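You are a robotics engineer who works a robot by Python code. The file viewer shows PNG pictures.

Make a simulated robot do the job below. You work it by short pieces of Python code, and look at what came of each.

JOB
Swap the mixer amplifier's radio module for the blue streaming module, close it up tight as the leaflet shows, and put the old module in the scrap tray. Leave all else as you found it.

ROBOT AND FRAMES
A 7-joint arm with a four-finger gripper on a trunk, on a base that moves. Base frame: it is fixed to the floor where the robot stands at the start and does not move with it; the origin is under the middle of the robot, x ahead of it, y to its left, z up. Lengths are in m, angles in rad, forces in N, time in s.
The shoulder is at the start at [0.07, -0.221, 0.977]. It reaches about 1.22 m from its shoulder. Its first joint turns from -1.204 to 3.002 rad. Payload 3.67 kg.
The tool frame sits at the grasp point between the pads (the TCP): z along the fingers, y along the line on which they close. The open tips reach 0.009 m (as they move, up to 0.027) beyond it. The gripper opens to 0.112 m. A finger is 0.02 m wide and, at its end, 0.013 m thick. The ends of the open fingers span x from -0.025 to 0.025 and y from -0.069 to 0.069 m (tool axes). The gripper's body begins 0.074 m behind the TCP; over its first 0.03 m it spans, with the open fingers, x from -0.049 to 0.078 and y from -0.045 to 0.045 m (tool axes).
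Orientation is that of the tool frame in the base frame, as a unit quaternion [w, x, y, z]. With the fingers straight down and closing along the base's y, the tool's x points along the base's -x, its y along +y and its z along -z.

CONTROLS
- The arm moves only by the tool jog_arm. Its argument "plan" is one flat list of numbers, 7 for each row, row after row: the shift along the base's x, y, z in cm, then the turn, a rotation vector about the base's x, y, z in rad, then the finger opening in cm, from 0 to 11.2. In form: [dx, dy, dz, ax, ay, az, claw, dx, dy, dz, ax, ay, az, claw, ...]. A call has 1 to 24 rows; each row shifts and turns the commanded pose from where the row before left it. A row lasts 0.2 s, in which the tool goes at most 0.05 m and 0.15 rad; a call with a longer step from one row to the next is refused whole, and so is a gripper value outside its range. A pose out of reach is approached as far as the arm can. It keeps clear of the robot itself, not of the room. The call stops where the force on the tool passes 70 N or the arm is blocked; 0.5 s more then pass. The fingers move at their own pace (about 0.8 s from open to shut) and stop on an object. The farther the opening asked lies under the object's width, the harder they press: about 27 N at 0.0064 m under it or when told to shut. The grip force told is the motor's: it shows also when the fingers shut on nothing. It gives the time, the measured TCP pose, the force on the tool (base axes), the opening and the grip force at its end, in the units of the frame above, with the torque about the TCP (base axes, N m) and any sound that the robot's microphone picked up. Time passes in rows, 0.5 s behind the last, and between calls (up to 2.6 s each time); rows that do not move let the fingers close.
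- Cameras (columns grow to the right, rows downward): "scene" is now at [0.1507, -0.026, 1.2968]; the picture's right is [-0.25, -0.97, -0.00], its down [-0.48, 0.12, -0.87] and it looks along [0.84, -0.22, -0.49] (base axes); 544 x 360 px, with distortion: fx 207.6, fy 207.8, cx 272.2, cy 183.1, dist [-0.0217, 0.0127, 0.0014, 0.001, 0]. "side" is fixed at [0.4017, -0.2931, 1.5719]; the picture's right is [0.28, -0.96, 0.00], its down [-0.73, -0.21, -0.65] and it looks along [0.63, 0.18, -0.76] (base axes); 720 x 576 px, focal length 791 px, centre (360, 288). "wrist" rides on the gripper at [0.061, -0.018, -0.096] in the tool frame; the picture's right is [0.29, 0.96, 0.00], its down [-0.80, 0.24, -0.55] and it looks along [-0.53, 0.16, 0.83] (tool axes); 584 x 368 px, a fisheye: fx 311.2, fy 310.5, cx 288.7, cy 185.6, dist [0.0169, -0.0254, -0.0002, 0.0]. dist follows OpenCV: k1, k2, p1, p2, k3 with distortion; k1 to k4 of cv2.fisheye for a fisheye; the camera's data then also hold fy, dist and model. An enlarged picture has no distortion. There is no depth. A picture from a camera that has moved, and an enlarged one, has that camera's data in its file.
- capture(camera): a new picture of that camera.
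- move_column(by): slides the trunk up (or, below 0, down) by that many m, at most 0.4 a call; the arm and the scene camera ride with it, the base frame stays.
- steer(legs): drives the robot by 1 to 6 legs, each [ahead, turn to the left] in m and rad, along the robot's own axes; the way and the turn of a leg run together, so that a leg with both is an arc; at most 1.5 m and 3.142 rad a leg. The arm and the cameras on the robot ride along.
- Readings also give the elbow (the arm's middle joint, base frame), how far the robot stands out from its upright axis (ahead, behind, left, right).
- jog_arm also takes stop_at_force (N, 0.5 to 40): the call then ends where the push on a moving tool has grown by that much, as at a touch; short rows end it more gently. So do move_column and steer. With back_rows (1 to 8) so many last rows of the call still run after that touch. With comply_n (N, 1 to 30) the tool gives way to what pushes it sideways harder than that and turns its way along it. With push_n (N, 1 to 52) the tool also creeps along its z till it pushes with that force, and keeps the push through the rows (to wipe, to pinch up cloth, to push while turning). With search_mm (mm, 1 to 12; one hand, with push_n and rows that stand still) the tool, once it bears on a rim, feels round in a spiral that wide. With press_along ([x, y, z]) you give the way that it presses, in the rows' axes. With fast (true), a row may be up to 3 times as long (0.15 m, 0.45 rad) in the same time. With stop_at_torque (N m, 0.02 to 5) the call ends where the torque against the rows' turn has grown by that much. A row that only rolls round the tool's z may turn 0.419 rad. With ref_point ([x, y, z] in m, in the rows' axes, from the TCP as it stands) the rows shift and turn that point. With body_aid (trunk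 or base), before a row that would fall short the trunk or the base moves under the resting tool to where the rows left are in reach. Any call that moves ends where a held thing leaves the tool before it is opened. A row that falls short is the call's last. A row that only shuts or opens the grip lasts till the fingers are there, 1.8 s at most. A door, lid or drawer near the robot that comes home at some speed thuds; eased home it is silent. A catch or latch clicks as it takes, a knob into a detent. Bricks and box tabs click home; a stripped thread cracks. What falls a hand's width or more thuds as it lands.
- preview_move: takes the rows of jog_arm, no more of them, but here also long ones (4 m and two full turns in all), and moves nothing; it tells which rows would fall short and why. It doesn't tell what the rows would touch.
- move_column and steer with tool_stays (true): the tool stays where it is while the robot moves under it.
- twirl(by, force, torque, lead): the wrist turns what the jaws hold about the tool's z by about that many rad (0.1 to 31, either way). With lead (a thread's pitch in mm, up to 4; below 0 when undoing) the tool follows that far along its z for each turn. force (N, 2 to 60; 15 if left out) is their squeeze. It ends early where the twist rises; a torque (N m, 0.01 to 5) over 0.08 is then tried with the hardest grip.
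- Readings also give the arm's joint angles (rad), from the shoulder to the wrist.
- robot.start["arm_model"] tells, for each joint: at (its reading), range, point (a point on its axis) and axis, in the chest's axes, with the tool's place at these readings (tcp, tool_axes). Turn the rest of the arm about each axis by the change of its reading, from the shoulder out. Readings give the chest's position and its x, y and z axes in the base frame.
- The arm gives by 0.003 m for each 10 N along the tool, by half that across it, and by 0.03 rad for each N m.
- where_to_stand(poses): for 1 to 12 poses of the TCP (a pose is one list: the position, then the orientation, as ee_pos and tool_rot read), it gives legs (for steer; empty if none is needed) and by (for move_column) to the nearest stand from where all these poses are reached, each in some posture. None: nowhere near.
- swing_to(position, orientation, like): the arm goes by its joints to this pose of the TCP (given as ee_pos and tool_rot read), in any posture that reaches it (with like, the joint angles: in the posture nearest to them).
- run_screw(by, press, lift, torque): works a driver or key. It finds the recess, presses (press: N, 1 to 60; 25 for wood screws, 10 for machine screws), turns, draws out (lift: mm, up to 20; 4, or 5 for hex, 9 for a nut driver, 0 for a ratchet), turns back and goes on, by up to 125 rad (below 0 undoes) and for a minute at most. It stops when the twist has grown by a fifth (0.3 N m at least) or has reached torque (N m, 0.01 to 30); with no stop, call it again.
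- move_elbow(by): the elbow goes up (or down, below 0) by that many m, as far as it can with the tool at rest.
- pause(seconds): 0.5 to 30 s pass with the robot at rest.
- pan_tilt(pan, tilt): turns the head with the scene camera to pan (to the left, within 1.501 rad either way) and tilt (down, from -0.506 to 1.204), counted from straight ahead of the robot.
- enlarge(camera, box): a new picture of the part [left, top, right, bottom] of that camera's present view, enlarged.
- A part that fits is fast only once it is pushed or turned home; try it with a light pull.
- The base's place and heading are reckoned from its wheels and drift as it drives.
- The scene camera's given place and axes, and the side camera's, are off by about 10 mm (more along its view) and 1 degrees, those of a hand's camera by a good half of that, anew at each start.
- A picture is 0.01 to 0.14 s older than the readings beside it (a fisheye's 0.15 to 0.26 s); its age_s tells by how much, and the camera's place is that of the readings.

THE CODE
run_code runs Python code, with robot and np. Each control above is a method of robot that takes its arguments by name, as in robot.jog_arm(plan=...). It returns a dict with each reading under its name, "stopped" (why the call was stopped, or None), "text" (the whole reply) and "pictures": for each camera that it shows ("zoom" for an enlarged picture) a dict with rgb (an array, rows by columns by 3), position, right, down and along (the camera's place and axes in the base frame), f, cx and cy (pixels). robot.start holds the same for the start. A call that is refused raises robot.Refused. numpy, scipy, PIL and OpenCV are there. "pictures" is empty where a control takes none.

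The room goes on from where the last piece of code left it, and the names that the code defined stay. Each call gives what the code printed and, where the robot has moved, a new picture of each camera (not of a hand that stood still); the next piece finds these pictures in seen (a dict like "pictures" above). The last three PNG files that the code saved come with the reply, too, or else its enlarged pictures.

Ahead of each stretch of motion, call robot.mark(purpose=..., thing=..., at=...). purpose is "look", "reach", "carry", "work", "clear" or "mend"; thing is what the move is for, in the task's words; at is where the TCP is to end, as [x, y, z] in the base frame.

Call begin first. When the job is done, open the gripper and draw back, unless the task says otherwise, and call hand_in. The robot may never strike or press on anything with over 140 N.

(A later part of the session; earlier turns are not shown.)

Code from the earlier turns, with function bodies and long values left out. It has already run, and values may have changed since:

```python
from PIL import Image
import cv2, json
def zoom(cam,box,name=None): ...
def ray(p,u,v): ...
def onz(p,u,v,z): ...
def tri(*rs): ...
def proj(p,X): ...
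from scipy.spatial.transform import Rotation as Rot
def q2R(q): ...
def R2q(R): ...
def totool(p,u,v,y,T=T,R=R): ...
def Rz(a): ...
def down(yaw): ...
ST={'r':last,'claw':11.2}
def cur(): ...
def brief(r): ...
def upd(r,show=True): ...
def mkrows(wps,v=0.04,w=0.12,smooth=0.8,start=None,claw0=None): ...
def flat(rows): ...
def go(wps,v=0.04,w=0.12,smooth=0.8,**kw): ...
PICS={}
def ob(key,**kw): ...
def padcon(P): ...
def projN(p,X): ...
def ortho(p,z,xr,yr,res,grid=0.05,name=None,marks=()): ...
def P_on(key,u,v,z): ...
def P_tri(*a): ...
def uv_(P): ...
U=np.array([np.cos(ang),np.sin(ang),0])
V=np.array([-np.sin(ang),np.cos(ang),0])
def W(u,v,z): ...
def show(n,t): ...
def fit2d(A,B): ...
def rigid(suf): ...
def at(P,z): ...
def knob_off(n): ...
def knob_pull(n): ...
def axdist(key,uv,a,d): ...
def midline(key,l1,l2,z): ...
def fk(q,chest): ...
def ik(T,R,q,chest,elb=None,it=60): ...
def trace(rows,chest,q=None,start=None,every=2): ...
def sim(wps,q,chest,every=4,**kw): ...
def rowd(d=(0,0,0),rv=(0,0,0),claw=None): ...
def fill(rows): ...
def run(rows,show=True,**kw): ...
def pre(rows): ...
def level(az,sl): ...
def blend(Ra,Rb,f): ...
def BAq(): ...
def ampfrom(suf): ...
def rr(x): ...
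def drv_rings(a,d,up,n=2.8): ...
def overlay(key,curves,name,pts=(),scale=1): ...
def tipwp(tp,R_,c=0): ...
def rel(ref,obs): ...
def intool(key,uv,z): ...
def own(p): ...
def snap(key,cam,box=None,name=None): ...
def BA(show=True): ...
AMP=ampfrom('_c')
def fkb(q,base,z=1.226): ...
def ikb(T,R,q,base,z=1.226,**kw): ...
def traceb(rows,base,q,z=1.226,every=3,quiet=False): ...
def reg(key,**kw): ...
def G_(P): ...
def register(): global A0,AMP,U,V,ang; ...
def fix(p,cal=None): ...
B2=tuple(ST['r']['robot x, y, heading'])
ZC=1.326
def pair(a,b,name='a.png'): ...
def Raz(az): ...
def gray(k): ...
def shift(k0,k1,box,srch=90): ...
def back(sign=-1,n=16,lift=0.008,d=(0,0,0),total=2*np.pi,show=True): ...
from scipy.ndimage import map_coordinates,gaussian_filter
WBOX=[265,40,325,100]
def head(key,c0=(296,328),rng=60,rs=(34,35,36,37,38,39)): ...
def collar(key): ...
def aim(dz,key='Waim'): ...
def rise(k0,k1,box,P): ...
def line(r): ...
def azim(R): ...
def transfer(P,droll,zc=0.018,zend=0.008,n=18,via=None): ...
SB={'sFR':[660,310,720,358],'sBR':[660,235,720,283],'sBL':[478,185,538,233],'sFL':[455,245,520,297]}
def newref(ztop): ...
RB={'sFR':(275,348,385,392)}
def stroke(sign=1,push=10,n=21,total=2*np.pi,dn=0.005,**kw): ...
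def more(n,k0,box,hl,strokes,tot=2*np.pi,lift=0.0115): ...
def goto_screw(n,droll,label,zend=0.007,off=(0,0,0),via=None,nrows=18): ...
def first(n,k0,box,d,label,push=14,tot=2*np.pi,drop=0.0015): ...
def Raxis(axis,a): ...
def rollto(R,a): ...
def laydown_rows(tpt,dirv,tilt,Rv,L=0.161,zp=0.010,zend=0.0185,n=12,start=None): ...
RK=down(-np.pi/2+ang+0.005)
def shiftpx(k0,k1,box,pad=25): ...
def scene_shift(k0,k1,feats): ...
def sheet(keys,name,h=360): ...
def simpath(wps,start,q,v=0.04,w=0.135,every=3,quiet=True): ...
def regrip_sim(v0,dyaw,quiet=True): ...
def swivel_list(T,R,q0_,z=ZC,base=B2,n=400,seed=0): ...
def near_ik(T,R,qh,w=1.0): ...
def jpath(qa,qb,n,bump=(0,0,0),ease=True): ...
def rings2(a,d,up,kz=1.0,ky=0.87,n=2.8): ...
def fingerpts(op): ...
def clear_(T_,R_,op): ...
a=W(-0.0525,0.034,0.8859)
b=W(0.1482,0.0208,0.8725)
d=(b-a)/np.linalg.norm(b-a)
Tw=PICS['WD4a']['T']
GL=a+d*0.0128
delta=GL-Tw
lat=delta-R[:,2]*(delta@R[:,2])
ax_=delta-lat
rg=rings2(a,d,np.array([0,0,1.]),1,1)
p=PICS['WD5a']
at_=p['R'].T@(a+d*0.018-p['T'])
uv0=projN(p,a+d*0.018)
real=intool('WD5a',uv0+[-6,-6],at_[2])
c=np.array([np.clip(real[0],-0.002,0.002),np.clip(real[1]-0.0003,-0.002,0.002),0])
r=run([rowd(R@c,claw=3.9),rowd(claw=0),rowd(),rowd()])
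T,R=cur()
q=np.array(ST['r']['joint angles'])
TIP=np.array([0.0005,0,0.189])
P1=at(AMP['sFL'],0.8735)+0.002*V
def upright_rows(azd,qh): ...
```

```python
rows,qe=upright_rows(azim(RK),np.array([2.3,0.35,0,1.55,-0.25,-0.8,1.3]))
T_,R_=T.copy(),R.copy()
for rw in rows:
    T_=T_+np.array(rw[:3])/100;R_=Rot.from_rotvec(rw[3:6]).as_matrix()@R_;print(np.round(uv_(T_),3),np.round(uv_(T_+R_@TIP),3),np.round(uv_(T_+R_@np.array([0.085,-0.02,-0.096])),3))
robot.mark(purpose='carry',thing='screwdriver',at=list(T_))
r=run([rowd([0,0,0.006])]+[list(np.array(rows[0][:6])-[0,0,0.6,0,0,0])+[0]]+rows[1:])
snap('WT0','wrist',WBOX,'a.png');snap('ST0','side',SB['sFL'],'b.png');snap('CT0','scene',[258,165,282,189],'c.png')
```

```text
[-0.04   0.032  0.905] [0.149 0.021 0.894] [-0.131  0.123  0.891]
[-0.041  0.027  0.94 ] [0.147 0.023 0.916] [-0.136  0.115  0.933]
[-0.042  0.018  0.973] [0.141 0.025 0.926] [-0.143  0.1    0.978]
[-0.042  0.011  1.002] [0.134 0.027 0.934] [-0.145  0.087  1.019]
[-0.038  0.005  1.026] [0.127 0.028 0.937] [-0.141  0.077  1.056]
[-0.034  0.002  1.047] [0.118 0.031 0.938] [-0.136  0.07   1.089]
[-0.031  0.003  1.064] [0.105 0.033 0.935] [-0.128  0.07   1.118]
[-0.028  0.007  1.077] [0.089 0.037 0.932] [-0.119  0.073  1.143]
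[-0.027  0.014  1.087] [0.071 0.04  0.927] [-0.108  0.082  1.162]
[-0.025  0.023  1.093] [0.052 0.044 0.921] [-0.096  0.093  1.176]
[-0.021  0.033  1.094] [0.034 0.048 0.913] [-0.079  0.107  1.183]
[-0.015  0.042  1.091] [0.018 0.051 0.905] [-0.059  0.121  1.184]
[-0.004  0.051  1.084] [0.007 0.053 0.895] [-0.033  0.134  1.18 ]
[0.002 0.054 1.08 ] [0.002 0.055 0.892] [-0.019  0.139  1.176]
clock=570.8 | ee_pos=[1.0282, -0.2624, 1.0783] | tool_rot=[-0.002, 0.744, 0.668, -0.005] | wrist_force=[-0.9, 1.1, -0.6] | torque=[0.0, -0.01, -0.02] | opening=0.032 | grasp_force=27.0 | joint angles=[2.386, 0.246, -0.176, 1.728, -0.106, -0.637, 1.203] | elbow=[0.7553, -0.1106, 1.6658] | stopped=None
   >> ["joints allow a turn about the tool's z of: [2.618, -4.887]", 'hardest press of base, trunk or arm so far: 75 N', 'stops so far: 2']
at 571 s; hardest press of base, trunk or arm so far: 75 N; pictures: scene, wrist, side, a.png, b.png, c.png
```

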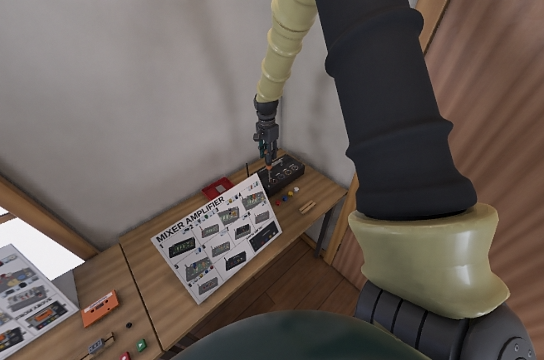

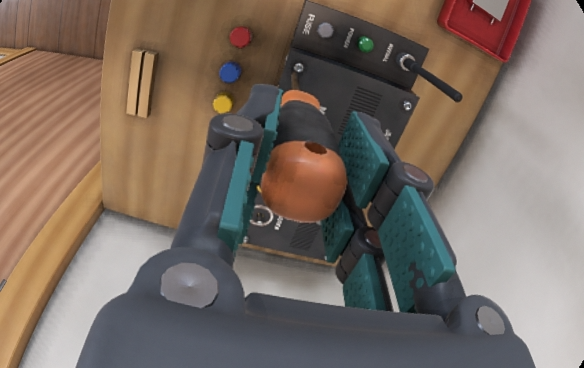

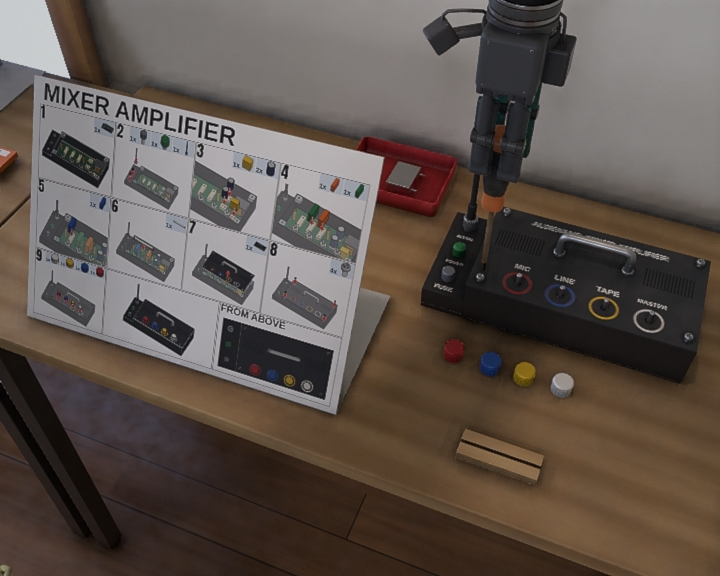

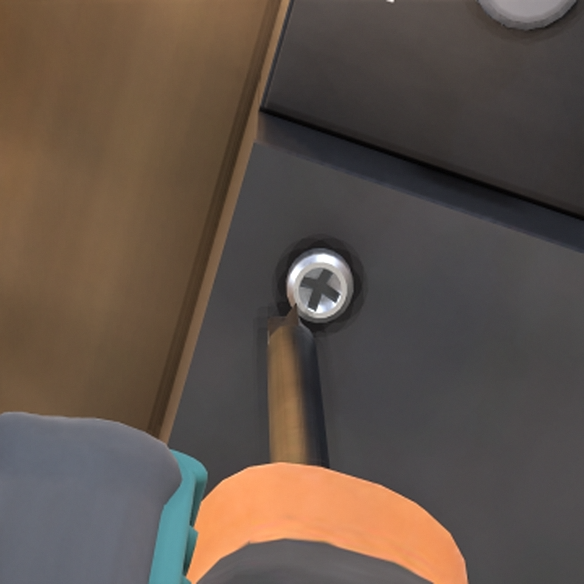

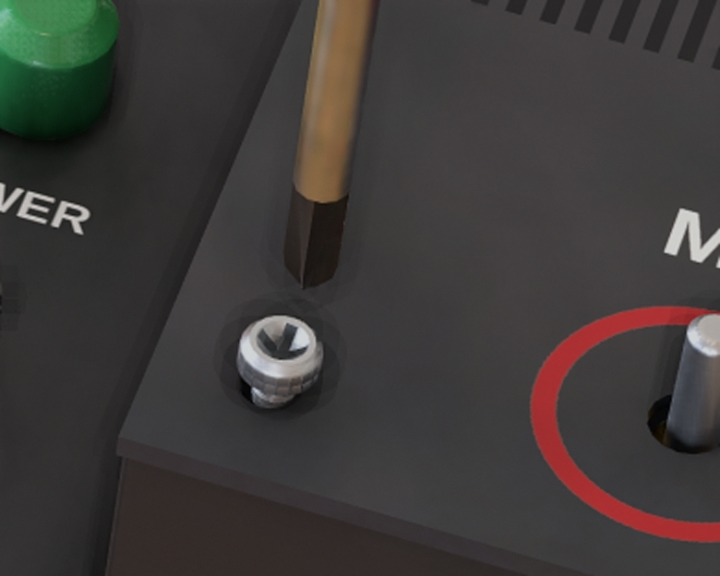

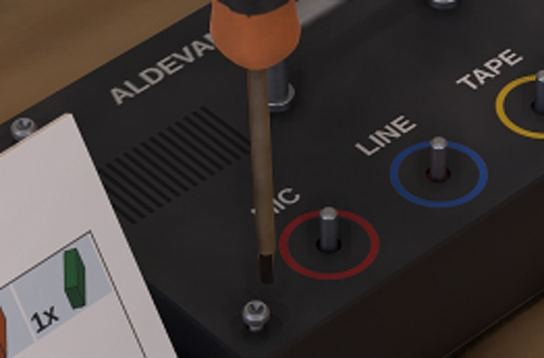

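```python
hd=P_tri(('ST0',283,338),('WT0',321,291));tp=P_tri(('ST0',305,288),('WT0',297,302));show('head',hd);show('tip',tp)
ref=at(AMP['sFL'],0.8735)
t=rel(ref,[('ST0',(283,338),(305,288)),('WT0',(321,291),(297,302)),('CT0',(256,308),(267,284))]);print((t[0]-ref)*1000,(uv_(t[0])-uv_(ref))*1000,t[1])
p=PICS['WT0'];print(p['R'].T@(tp[0]-p['T']),p['R'].T@(hd[0]-p['T']),p['T'])
```

```text
head [ 1.0289 -0.264   0.8716] [0.0039 0.0531 0.8716] [0. 0.]
tip [ 1.0257 -0.2645  0.883 ] [0.0008 0.0522 0.883 ] [0.0011 0.0011]
[-3.6686 -0.8037 12.4421] [-3.5451 -1.2395 12.4421] [0.0008012387100628594, 0.0015547097312279315, 0.0008200668300258234]
[-0.0014  0.0014  0.1948] [-0.0004  0.0046  0.2061] [ 1.0266 -0.2623  1.0778]
at 571 s; hardest press of base, trunk or arm so far: 75 N; pictures: none, as the robot has not moved
```

```python
robot.mark(purpose='reach',thing='front left screw',at=list(cur()[0]+[0.0035,0.001,-0.015]))
r=run([rowd(0.0028*U+0.001*V+[0,0,-0.005]),rowd(0.0006*U+0.0002*V+[0,0,-0.003]),rowd()],show=False);print(line(r),cur()[1][:,2])
snap('WT1','wrist',WBOX,'a.png');snap('ST1','side',SB['sFL'],'b.png');snap('CT1','scene',[258,165,282,189],'c.png')
```

```text
t=571.7 z=1.0705 F=[0.2, -0.2, -0.7] M=[0.0, -0.02, -0.01] op=0.032 j7=1.203 elbv=0.17 [] [-0.0101 -0.0037 -0.9999]
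at 572 s; hardest press of base, trunk or arm so far: 75 N; pictures: scene, wrist, side, a.png, b.png, c.png
```

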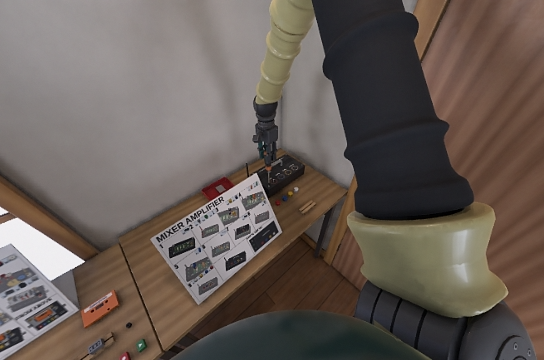

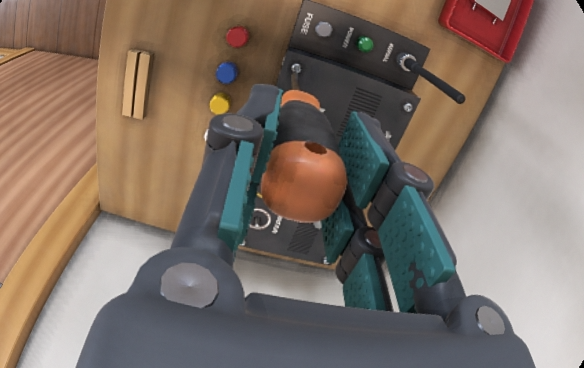

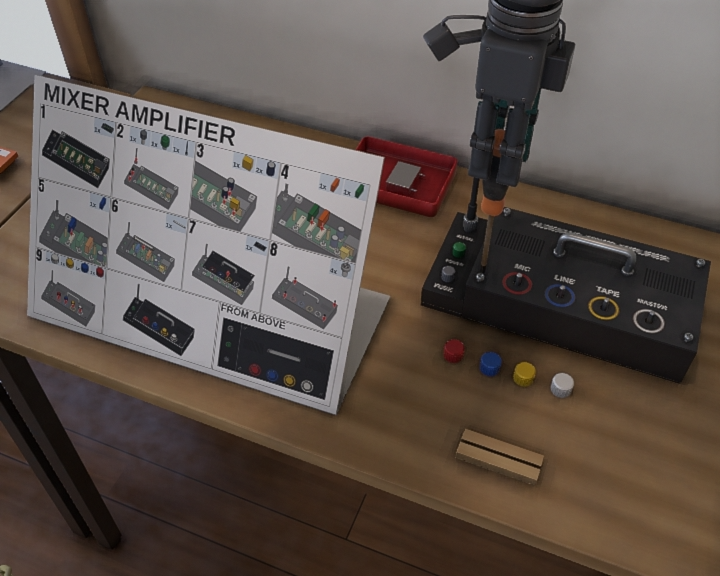

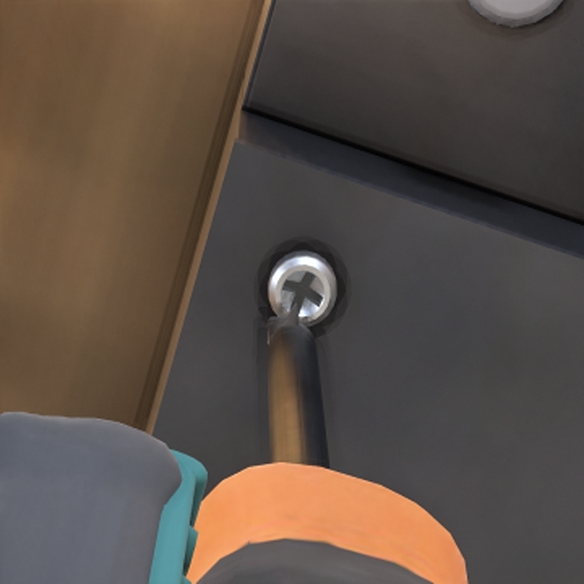

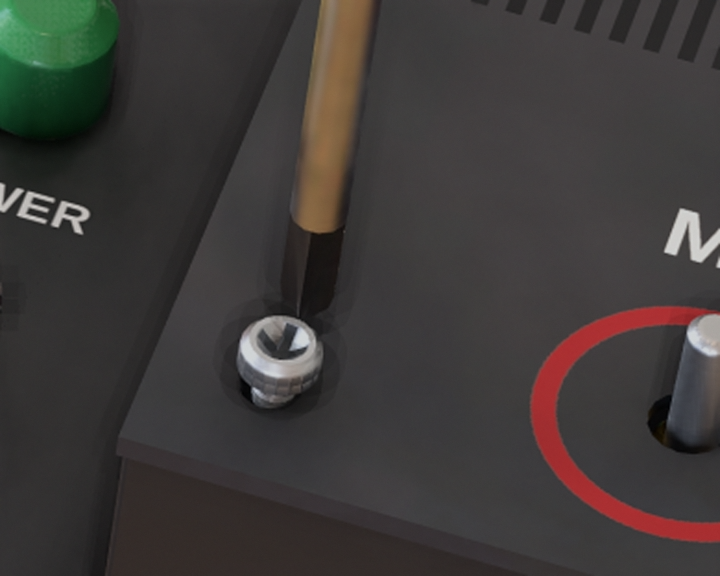

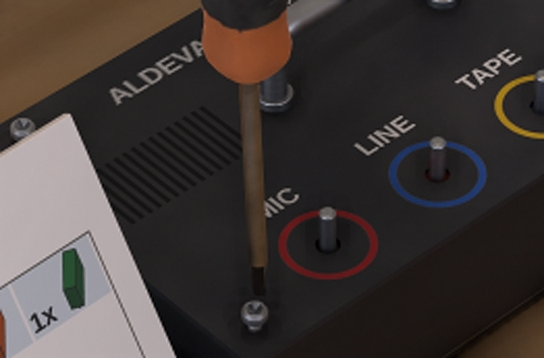

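```python
t=rel(ref,[('ST1',(283,338),(300,317)),('WT1',(302,294),(297,302)),('CT1',(255,308),(259,295))]);e=t[0]-ref;print(e*1000,(uv_(t[0])-uv_(ref))*1000,t[1])
assert np.linalg.norm(e[:2])<0.003
r=run([rowd([-e[0],-e[1],-0.001]),rowd()]+[rowd([0,0,-0.002])]*5,stop_at_force=6)
snap('WT2','wrist',WBOX,'a.png');snap('ST2','side',SB['sFL'],'b.png');snap('CT2','scene',[258,165,282,189],'c.png')
```

```text
[-0.7461 -0.9912  5.0569] [-0.6214 -1.0738  5.0569] [0.0005598248999388231, 0.0009842426393130604, 0.0006393547047399428]
clock=573.3 | ee_pos=[1.0303, -0.2612, 1.0621] | tool_rot=[-0.002, 0.744, 0.668, -0.005] | wrist_force=[0.3, 0.2, 4.2] | torque=[0.04, 0.06, -0.04] | opening=0.032 | grasp_force=26.6 | joint angles=[2.356, 0.246, -0.169, 1.717, -0.101, -0.62, 1.203] | elbow=[0.7645, -0.1144, 1.653] | stopped=None
   >> ["joints allow a turn about the tool's z of: [2.618, -4.887]", 'hardest press of base, trunk or arm so far: 75 N', 'stops so far: 2']
at 573 s; hardest press of base, trunk or arm so far: 75 N; pictures: scene, wrist, side, a.png, b.png, c.png
```

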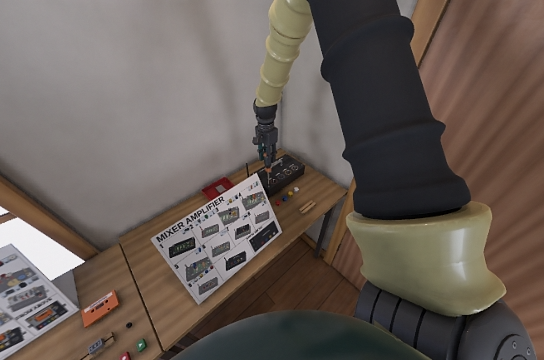

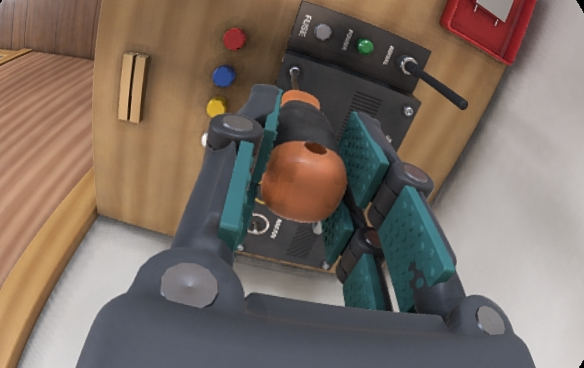

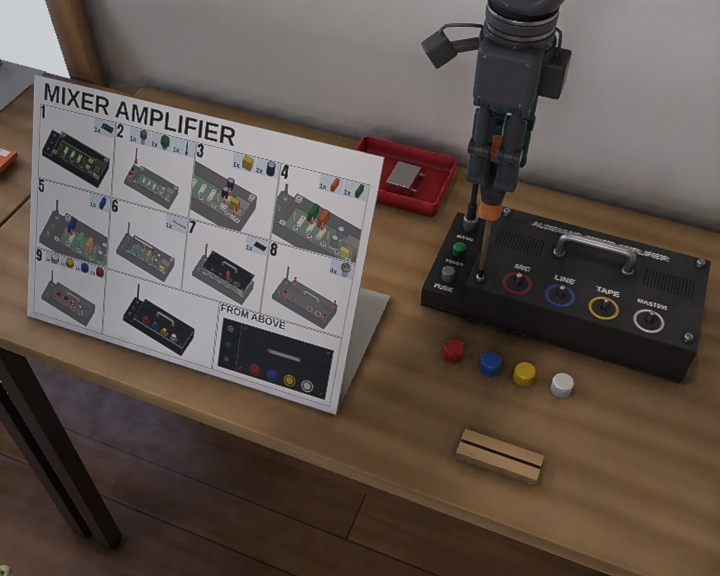

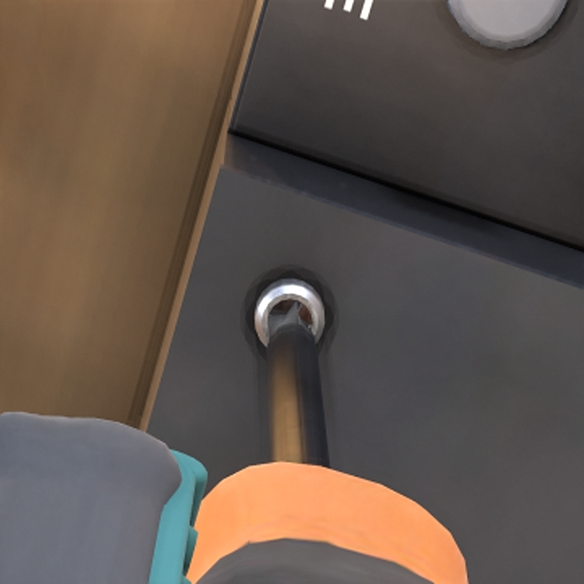

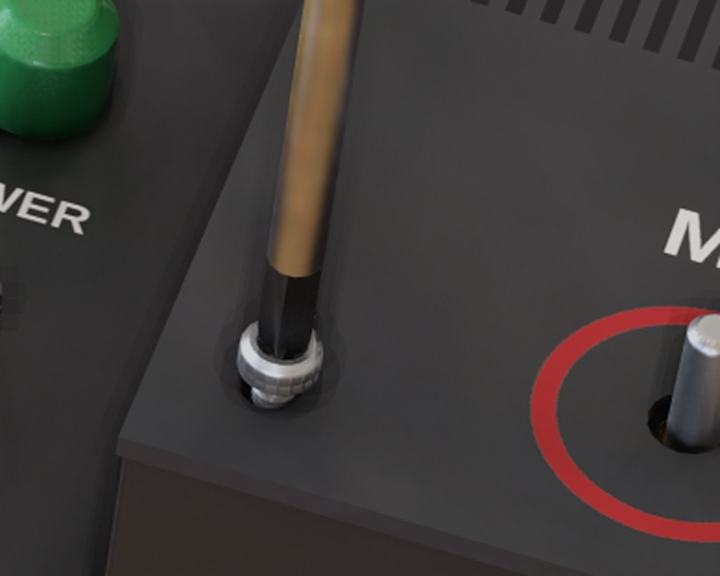

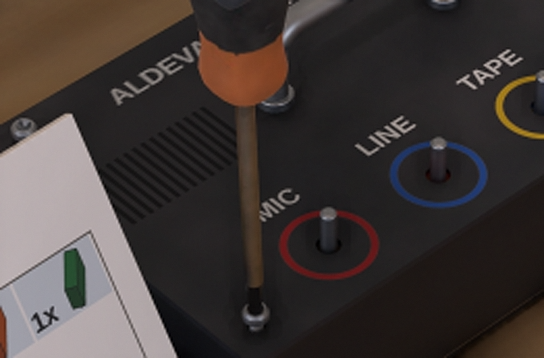

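```python
o=intool('WT2',(290,319),0.1886);print(o*1000)
T,R=cur();d=R@np.array([o[0],o[1]-0.0008,0]);d[2]=0;print(d)
robot.mark(purpose='work',thing='screwdriver',at=list(T-[0,0,0.02]))
r=run([rowd(claw=2.94),rowd()],show=True)
r=run([rowd(d/6+[0,0,-0.004])]*6,stop_at_force=24)
snap('WT3','wrist',WBOX,'a.png');snap('ST3','side',SB['sFL'],'b.png')
```

```text
[ -1.3233   0.1905 188.6   ]
[-0.0007 -0.0013  0.    ]
clock=574.8 | ee_pos=[1.0315, -0.2623, 1.0623] | tool_rot=[-0.004, 0.744, 0.668, -0.004] | wrist_force=[0.3, 0.6, -1.7] | torque=[0.07, 0.02, -0.01] | opening=0.032 | grasp_force=9.1 | joint angles=[2.356, 0.25, -0.169, 1.716, -0.099, -0.623, 1.201] | elbow=[0.7645, -0.1155, 1.6544] | stopped=None
   >> ['mean force: [-0.2, 0.3, -1.04]', "joints allow a turn about the tool's z of: [2.618, -4.887]", 'hardest press of base, trunk or arm so far: 75 N', 'stops so far: 2']
clock=576.0 | ee_pos=[1.0299, -0.2617, 1.0572] | tool_rot=[-0.001, 0.744, 0.668, -0.006] | wrist_force=[-1.6, -0.8, -4.0] | torque=[-0.06, 0.07, -0.03] | opening=0.032 | grasp_force=8.8 | joint angles=[2.351, 0.243, -0.171, 1.717, -0.096, -0.611, 1.199] | elbow=[0.7669, -0.1146, 1.6525] | stopped=stopped in row 4: the force on the tool changed by as much as was asked; the commanded pose now lies on the row's line, as far along as the tool got
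   >> ["joints allow a turn about the tool's z of: [2.618, -4.887]", 'hardest press of base, trunk or arm so far: 75 N', 'stops so far: 2', "stopped in row 4: the force on the tool changed by as much as was asked; the commanded pose now lies on the row's line, as far along as the tool got"]
at 576 s; hardest press of base, trunk or arm so far: 75 N; pictures: scene, wrist, side, a.png, b.png
```

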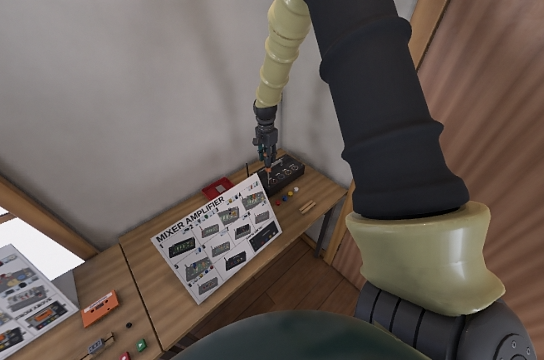

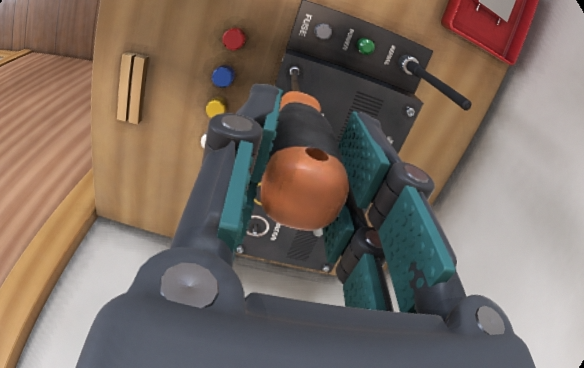

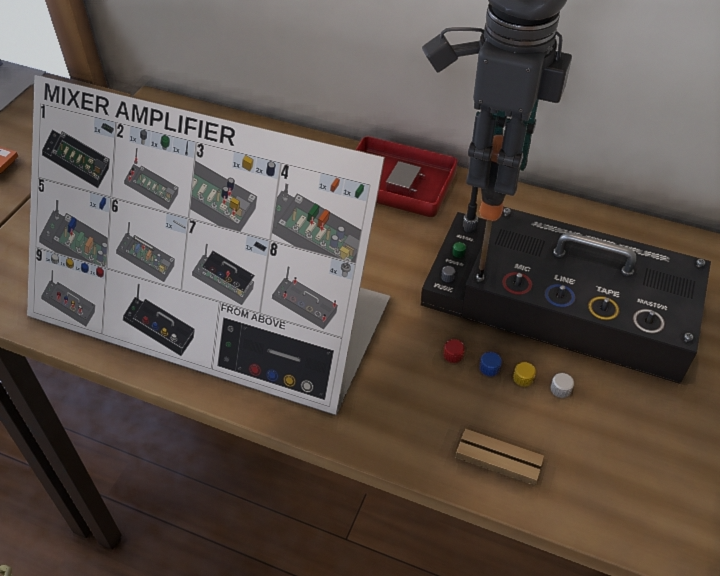

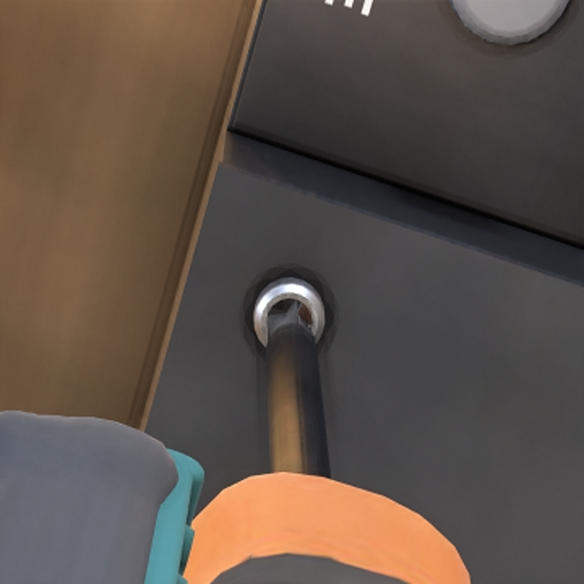

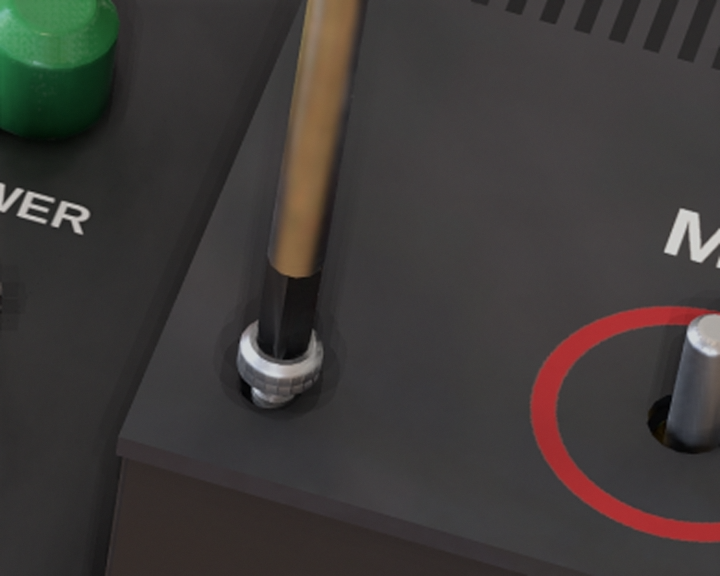

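```python
r=run([rowd([0,0,-0.004])]*6+[rowd(),rowd()],stop_at_force=36)
snap('WT4','wrist',WBOX,'a.png');snap('ST4','side',SB['sFL'],'b.png')
```

```text
clock=577.9 | ee_pos=[1.0339, -0.2616, 1.049] | tool_rot=[0.001, 0.745, 0.667, -0.007] | wrist_force=[0.3, -0.5, -3.4] | torque=[-0.14, -0.04, 0.0] | opening=0.0314 | grasp_force=8.2 | joint angles=[2.332, 0.237, -0.173, 1.709, -0.089, -0.602, 1.197] | elbow=[0.7753, -0.1133, 1.6467] | stopped=stopped in row 7: the force on the tool changed by as much as was asked; the commanded pose now lies on the row's line, as far along as the tool got
   >> ["joints allow a turn about the tool's z of: [2.618, -4.887]", 'hardest press of base, trunk or arm so far: 75 N', 'stops so far: 2', "stopped in row 7: the force on the tool changed by as much as was asked; the commanded pose now lies on the row's line, as far along as the tool got"]
at 578 s; hardest press of base, trunk or arm so far: 75 N; pictures: scene, wrist, side, a.png, b.png
```

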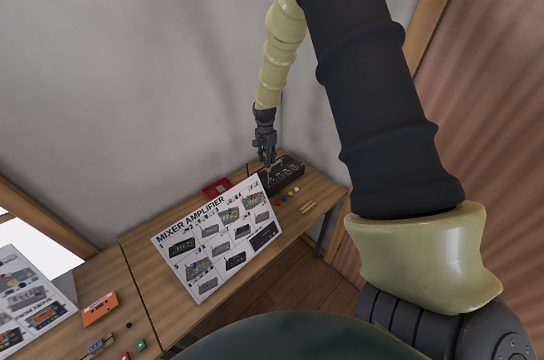

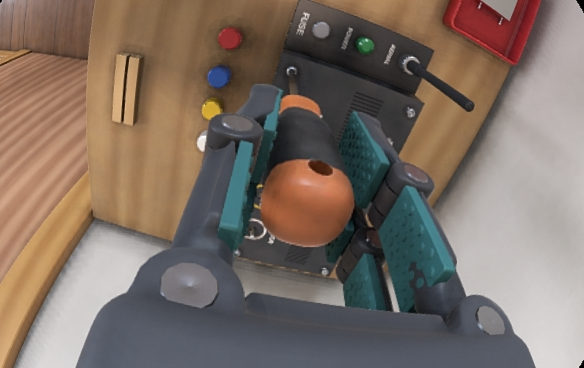

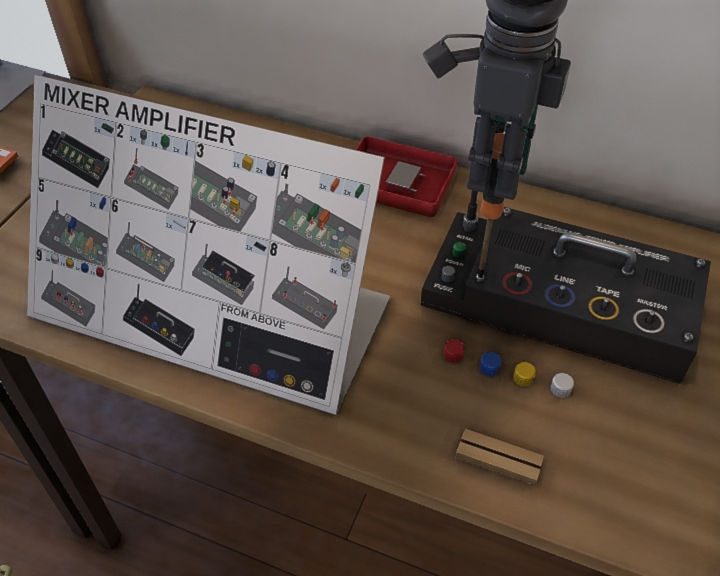

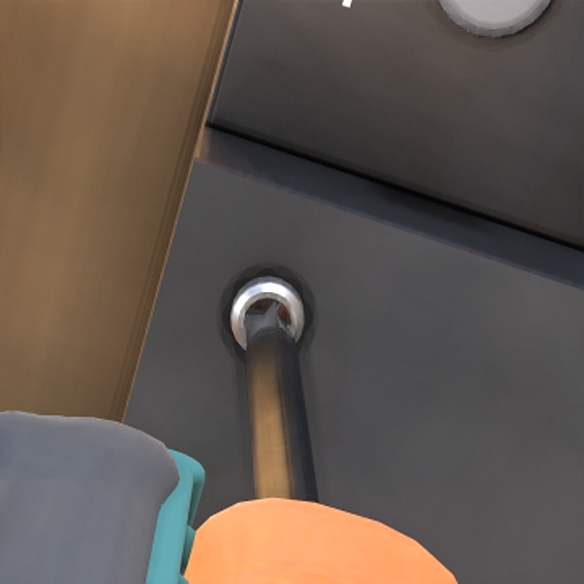

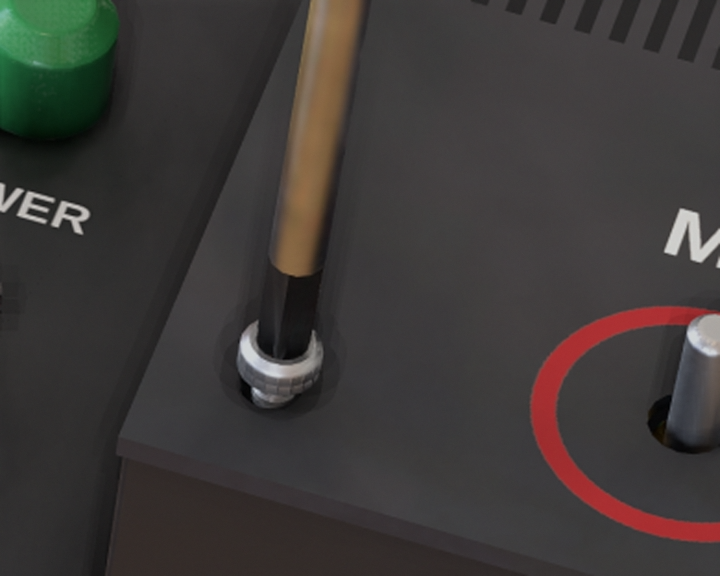

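```python
T,R=cur();zt=T[2]-0.8735
o=intool('WT4',(267,318),zt);print(o*1000,R[:,2])
d=R@np.array([o[0],o[1]-0.0005,0]);d[2]=0;print(d)
r=run([rowd(d*0.6+[0,0,-0.002]),rowd(d*0.4+[0,0,-0.002]),rowd(claw=0),rowd(),rowd()])
snap('WT5','wrist',WBOX,'a.png');snap('ST5','side',SB['sFL'],'b.png');print(head('WT5'),collar('WT5'))
```

```text
[  0.8135  -3.6527 175.5   ] [-0.0091 -0.0108 -0.9999]
[-0.004   0.0013  0.    ]
clock=579.4 | ee_pos=[1.0307, -0.2625, 1.0476] | tool_rot=[0.002, 0.745, 0.667, 0.0] | wrist_force=[0.4, -0.1, 8.3] | torque=[-0.02, -0.04, -0.04] | opening=0.0314 | grasp_force=26.4 | joint angles=[2.339, 0.246, -0.169, 1.721, -0.087, -0.588, 1.192] | elbow=[0.7692, -0.1195, 1.6457] | stopped=None
   >> ['mean force: [0.46, -0.43, 7.3]', "joints allow a turn about the tool's z of: [2.618, -4.887]", 'hardest press of base, trunk or arm so far: 75 N', 'stops so far: 2']
(np.float32(0.5), np.float64(273.0), np.float64(343.0), 36) (np.float64(316.8), np.float64(516.1))
at 579 s; hardest press of base, trunk or arm so far: 75 N; pictures: scene, wrist, side, a.png, b.png
```

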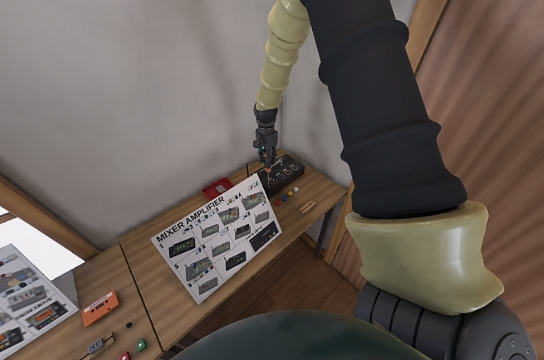

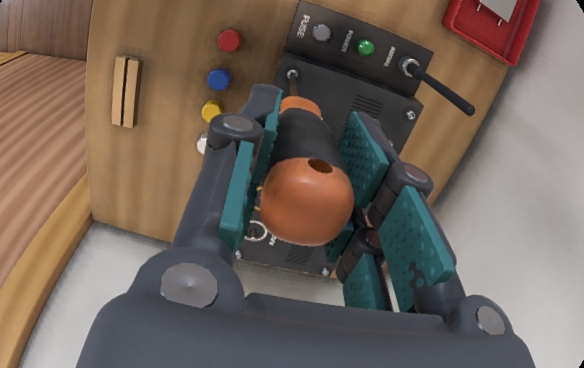

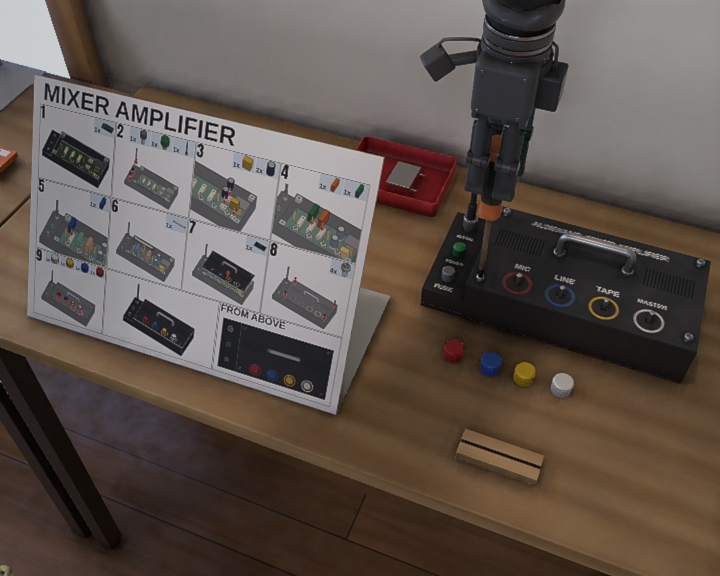

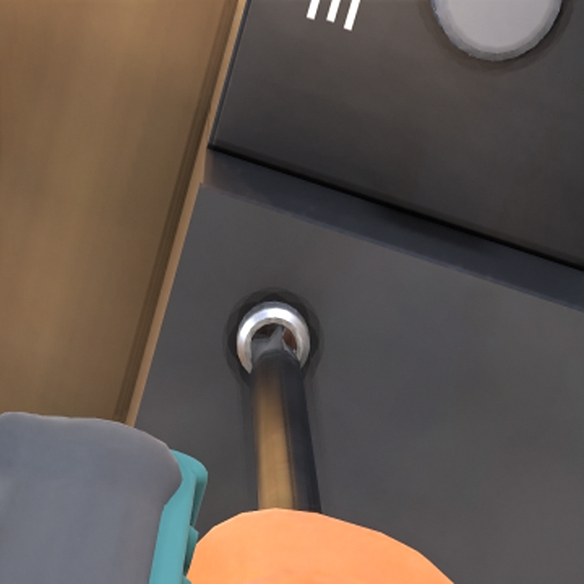

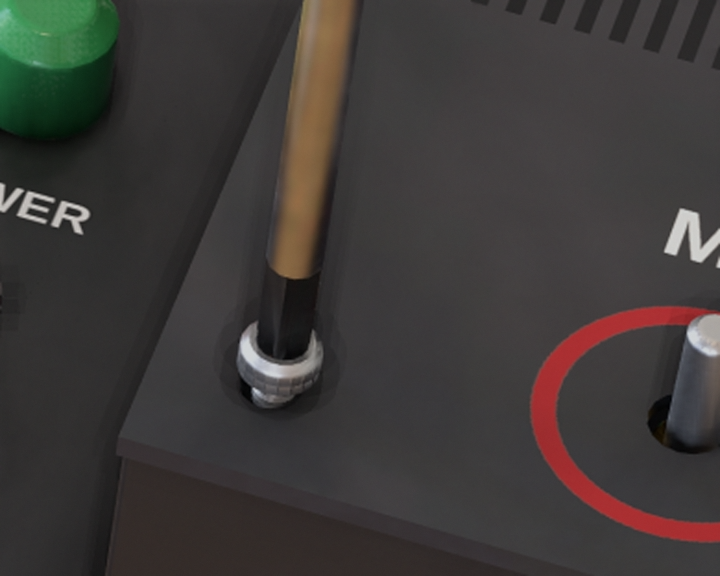

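```python
T,R=cur();zt=T[2]-0.8735;print(zt,intool('WT5',(275,346),zt)*1000,R[:,2],azim(R))
print(intool('WT5',(281,511),0.09)*1000)
snap('WT5a','wrist',[200,40,420,260],'a.png')
p=PICS['WT5a'];tipT=intool('WT5',(275,346),zt)
for nm,bt in (('b',np.array([0,0,-0.0265])),):
    a=p['T']+p['R']@bt;b=p['T']+p['R']@tipT;d=(b-a)/np.linalg.norm(b-a)
    overlay('WT5a',rings2(a,d,p['R'][:,0],1,1),'b.png')
q=np.array(ST['r']['joint angles'])
qq,mv=traceb(fill([rowd(rv=(0,0,-1.7/6))]*6),B2,q,ZC,every=6)
qq,mv=traceb(fill([rowd(rv=(0,0,2*np.pi/16))]*16),B2,qq,ZC,every=4)
```

```text
0.17410000000000003 [ -1.7548  -1.8575 174.1   ] [ 0.0027 -0.003  -1.    ] 83.67607070486318
[ 4.0489 -4.0364 90.    ]
1 [ 2.33  0.2  -0.21  1.72  0.03 -0.59  1.38] elb uvz [-0.26  0.19  1.65] wr [0.01 0.06 1.27] [] 0.0
6 [ 2.25 -0.03 -0.44  1.72  0.58 -0.68  2.38] elb uvz [-0.21  0.3   1.63] wr [0.01 0.06 1.27] [] 0.0
1 [ 2.28  0.03 -0.37  1.72  0.44 -0.64  2.09] elb uvz [-0.22  0.27  1.64] wr [0.01 0.06 1.27] [] 0.0
5 [ 2.35  0.29 -0.13  1.72 -0.18 -0.59  1.  ] elb uvz [-0.28  0.15  1.65] wr [0.01 0.06 1.27] [] 0.0
9 [ 2.35  0.56  0.13  1.72 -0.76 -0.73 -0.14] elb uvz [-0.34  0.04  1.61] wr [0.01 0.06 1.27] [] 0.0
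13 [ 2.27  0.79  0.4   1.72 -1.09 -0.94 -1.51] elb uvz [-0.38 -0.04  1.54] wr [0.01 0.06 1.27] [] 0.0
16 [ 2.2   0.88  0.55  1.72 -1.21 -1.04 -2.63] elb uvz [-0.39 -0.07  1.5 ] wr [0.01 0.06 1.27] [] 0.0
at 579 s; hardest press of base, trunk or arm so far: 75 N; pictures: a.png, b.png
```

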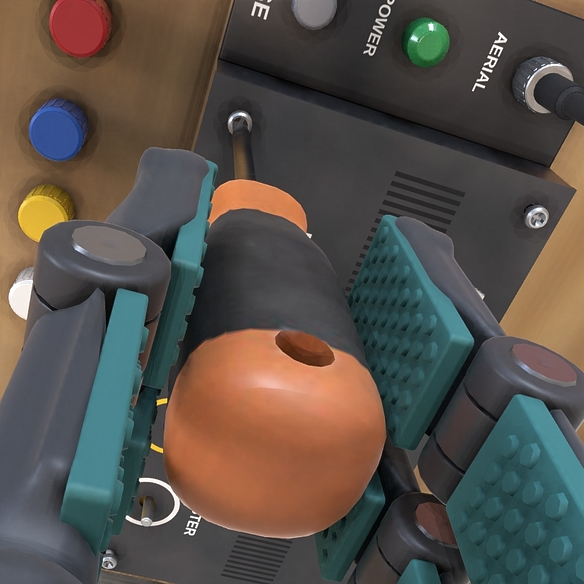

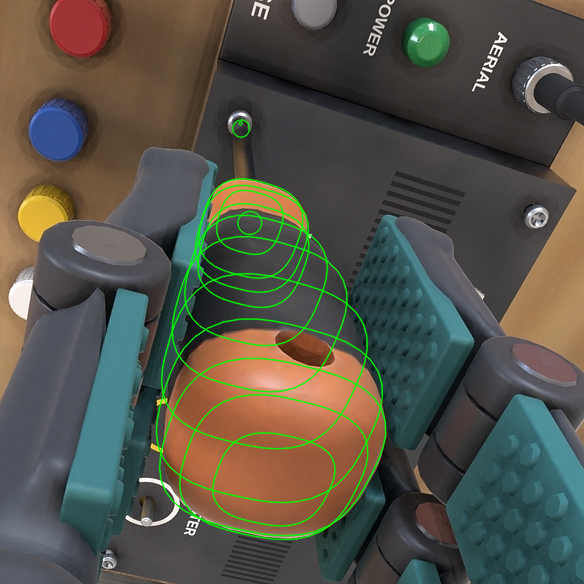

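```python
def collar(key):
    im=gaussian_filter(PICS[key]['rgb'].astype(float),(1,1,0));Rr_,G_1,B_=im[...,0],im[...,1],im[...,2]
    m=(Rr_-B_>45)&(Rr_-G_1>1.12*(G_1-B_));m[:450]=False
    run_=np.cumsum(m[::-1],0)[::-1];top=584-run_[0].astype(float)
    xs=np.arange(235,385);t=top[xs];ok=t<575
    c=np.polyfit(xs[ok],t[ok],2)
    for _ in range(2):
        res=np.abs(np.polyval(c,xs)-t);ok=(t<575)&(res<max(2,2*np.median(res)));c=np.polyfit(xs[ok],t[ok],2)
    x0=-c[1]/2/c[0];return round(x0,1),round(np.polyval(c,x0),1)
print([collar(k) for k in ('WT3','WT4','WT5')])
print(SB,RB)
snap('S5x','side',SB['sFL']);print(PICS['S21']['f'],PICS['S5x']['f'])
d=R@np.array([-0.0018,-0.0023,0]);d[2]=0
robot.mark(purpose='work',thing='front left screw',at=list(T))
r=run([rowd(d*0.5),rowd(d*0.5),rowd(rv=(0,0,-0.1))]+[rowd(rv=(0,0,-0.25))]*7,push_n=10,stop_at_torque=0.3)
snap('WT6','wrist',WBOX,'a.png');snap('ST6','side',SB['sFL'],'b.png');h=head('WT6');print(h,collar('WT6'),intool('WT6',np.array(h[1:3])+[2,3],0.174)*1000)
print(rise('ST5','ST6',RB['sFL'],AMP['sFL']))
```

```text
[(np.float64(544.2), np.float64(505.1)), (np.float64(267.7), np.float64(498.1)), (np.float64(275.2), np.float64(508.8))]
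{'sFR': [660, 310, 720, 358], 'sBR': [660, 235, 720, 283], 'sBL': [478, 185, 538, 233], 'sFL': [455, 245, 520, 297]} {'sFR': (275, 348, 385, 392), 'sBR': (424, 352, 534, 396), 'sBL': (296, 338, 394, 378), 'sFL': (232, 374, 322, 412)}
8764.9 8764.9
clock=581.9 | ee_pos=[1.0283, -0.2631, 1.0486] | tool_rot=[-0.002, 0.981, -0.193, 0.002] | wrist_force=[-0.2, -1.3, 9.0] | torque=[-0.13, -0.07, 0.03] | opening=0.0314 | grasp_force=25.9 | joint angles=[2.238, -0.058, -0.473, 1.724, 0.665, -0.693, 2.456] | elbow=[0.8497, 0.0129, 1.6214] | stopped=None
   >> ["joints allow a turn about the tool's z of: [0.873, -6.283]", 'hardest press of base, trunk or arm so far: 75 N', 'stops so far: 2']
(np.float32(0.49507317), np.float64(299.0), np.float64(330.0), 37) (np.float64(319.9), np.float64(506.7)) [  0.6434   0.7354 174.    ]
(np.float64(-0.22915903852160888), (0.2, 1.4, 0.98))
at 582 s; hardest press of base, trunk or arm so far: 75 N; pictures: scene, wrist, side, a.png, b.png
```

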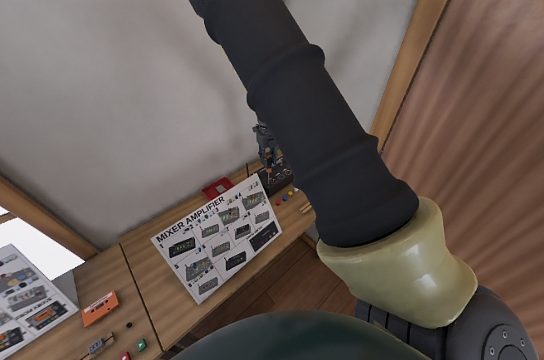

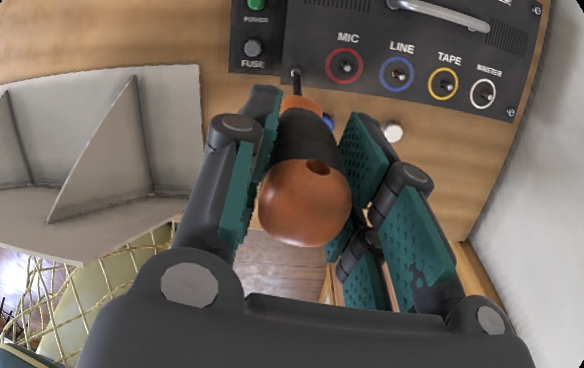

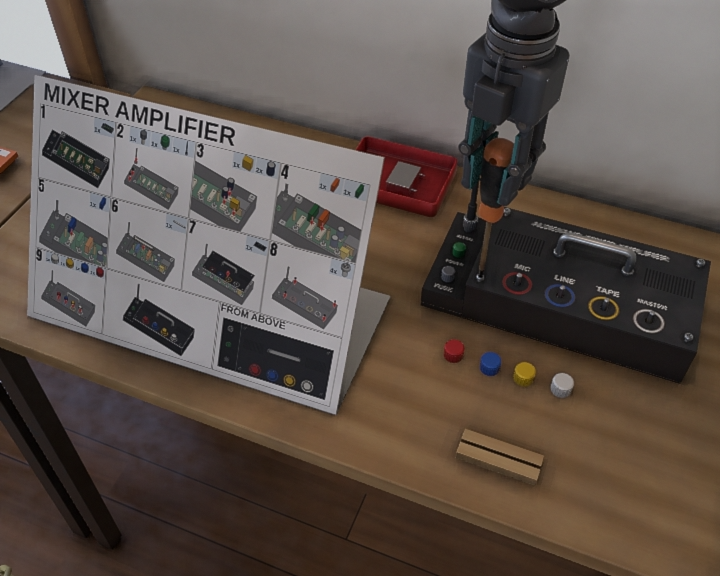

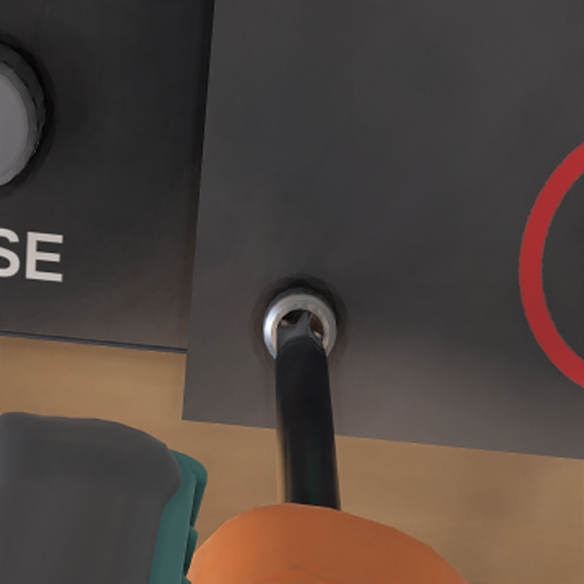

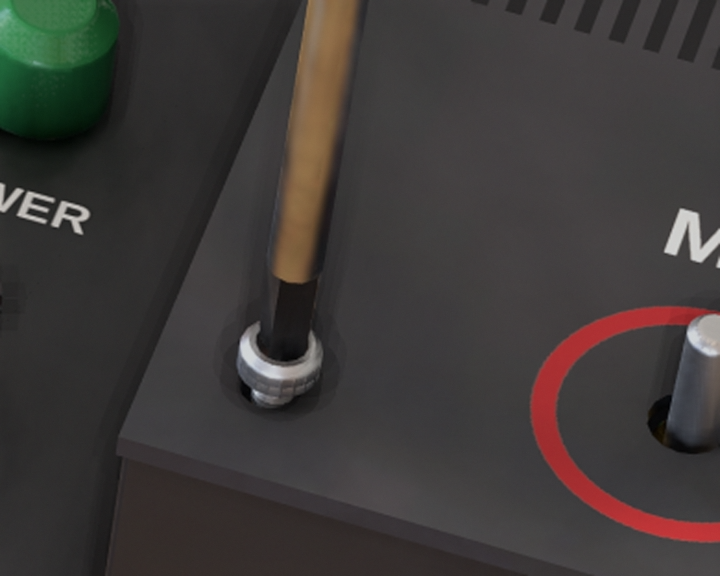

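```python
def cmask(key):
    im=gaussian_filter(PICS[key]['rgb'].astype(float),(1,1,0));Rr_,G_1,B_=im[...,0],im[...,1],im[...,2]
    m=(Rr_-B_>40)&(Rr_-G_1>1.1*(G_1-B_))&(G_1-B_>10);m[:450]=False
    n,lab=cv2.connectedComponents(cv2.morphologyEx(m.astype(np.uint8),cv2.MORPH_OPEN,np.ones((15,41),np.uint8)))
    l=np.bincount(lab[520:560,270:340].ravel())[1:].argmax()+1;return lab==l
def collar(key):
    m=cmask(key);top=np.argmax(m,0).astype(float);xs=np.arange(255,345);ok=top[xs]>0;y0=np.percentile(top[xs][ok],25)
    mids=[(np.flatnonzero(m[y])[0]+np.flatnonzero(m[y])[-1])/2 for y in range(int(y0)+22,int(y0)+40)]
    return round(float(np.mean(mids)),1),round(float(np.mean(np.sort(top[xs][ok])[:45])),1)
for k in ('WT4','WT5','WT6'): print(k,collar(k),head(k))
Image.fromarray(np.hstack([cmask(k)[440:] for k in ('WT4','WT5','WT6')]).astype(np.uint8)*255).save('a.png')
for k in ('S21','S22','S23'): print(k,PICS[k]['f'],PICS[k]['cx'],PICS[k]['cy'])
print(PICS['ST6']['cx'],PICS['ST6']['cy']);sheet(['S21','ST6','SFR0'],'b.png')
for k in ('S20','S19','S18','S17','S7','S6','S5','S0'): print(k,PICS[k]['f'],PICS[k]['cx'],PICS[k]['cy'])
```

```text
WT4 (297.1, 499.0) (np.float32(0.5), np.float64(267.0), np.float64(317.0), 37)
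WT5 (298.8, 509.1) (np.float32(0.5), np.float64(273.0), np.float64(343.0), 36)
WT6 (350.1, 502.2) (np.float32(0.49507317), np.float64(299.0), np.float64(330.0), 37)
S21 8764.9 -1052.3 476.3
S22 8764.9 -1052.3 476.3
S23 8764.9 -1052.3 476.3
-1052.3 476.3
S20 2110.1 -240.0 269.3
S19 9495.3 -1140.0 456.0
S18 9495.3 -1140.0 456.0
S17 6077.0 -638.4 483.8
S7 5697.2 -792.0 489.6
S6 5697.2 -792.0 489.6
S5 2373.8 -360.0 264.0
S0 791.3 360.0 288.0
at 582 s; hardest press of base, trunk or arm so far: 75 N; pictures: a.png, b.png
```

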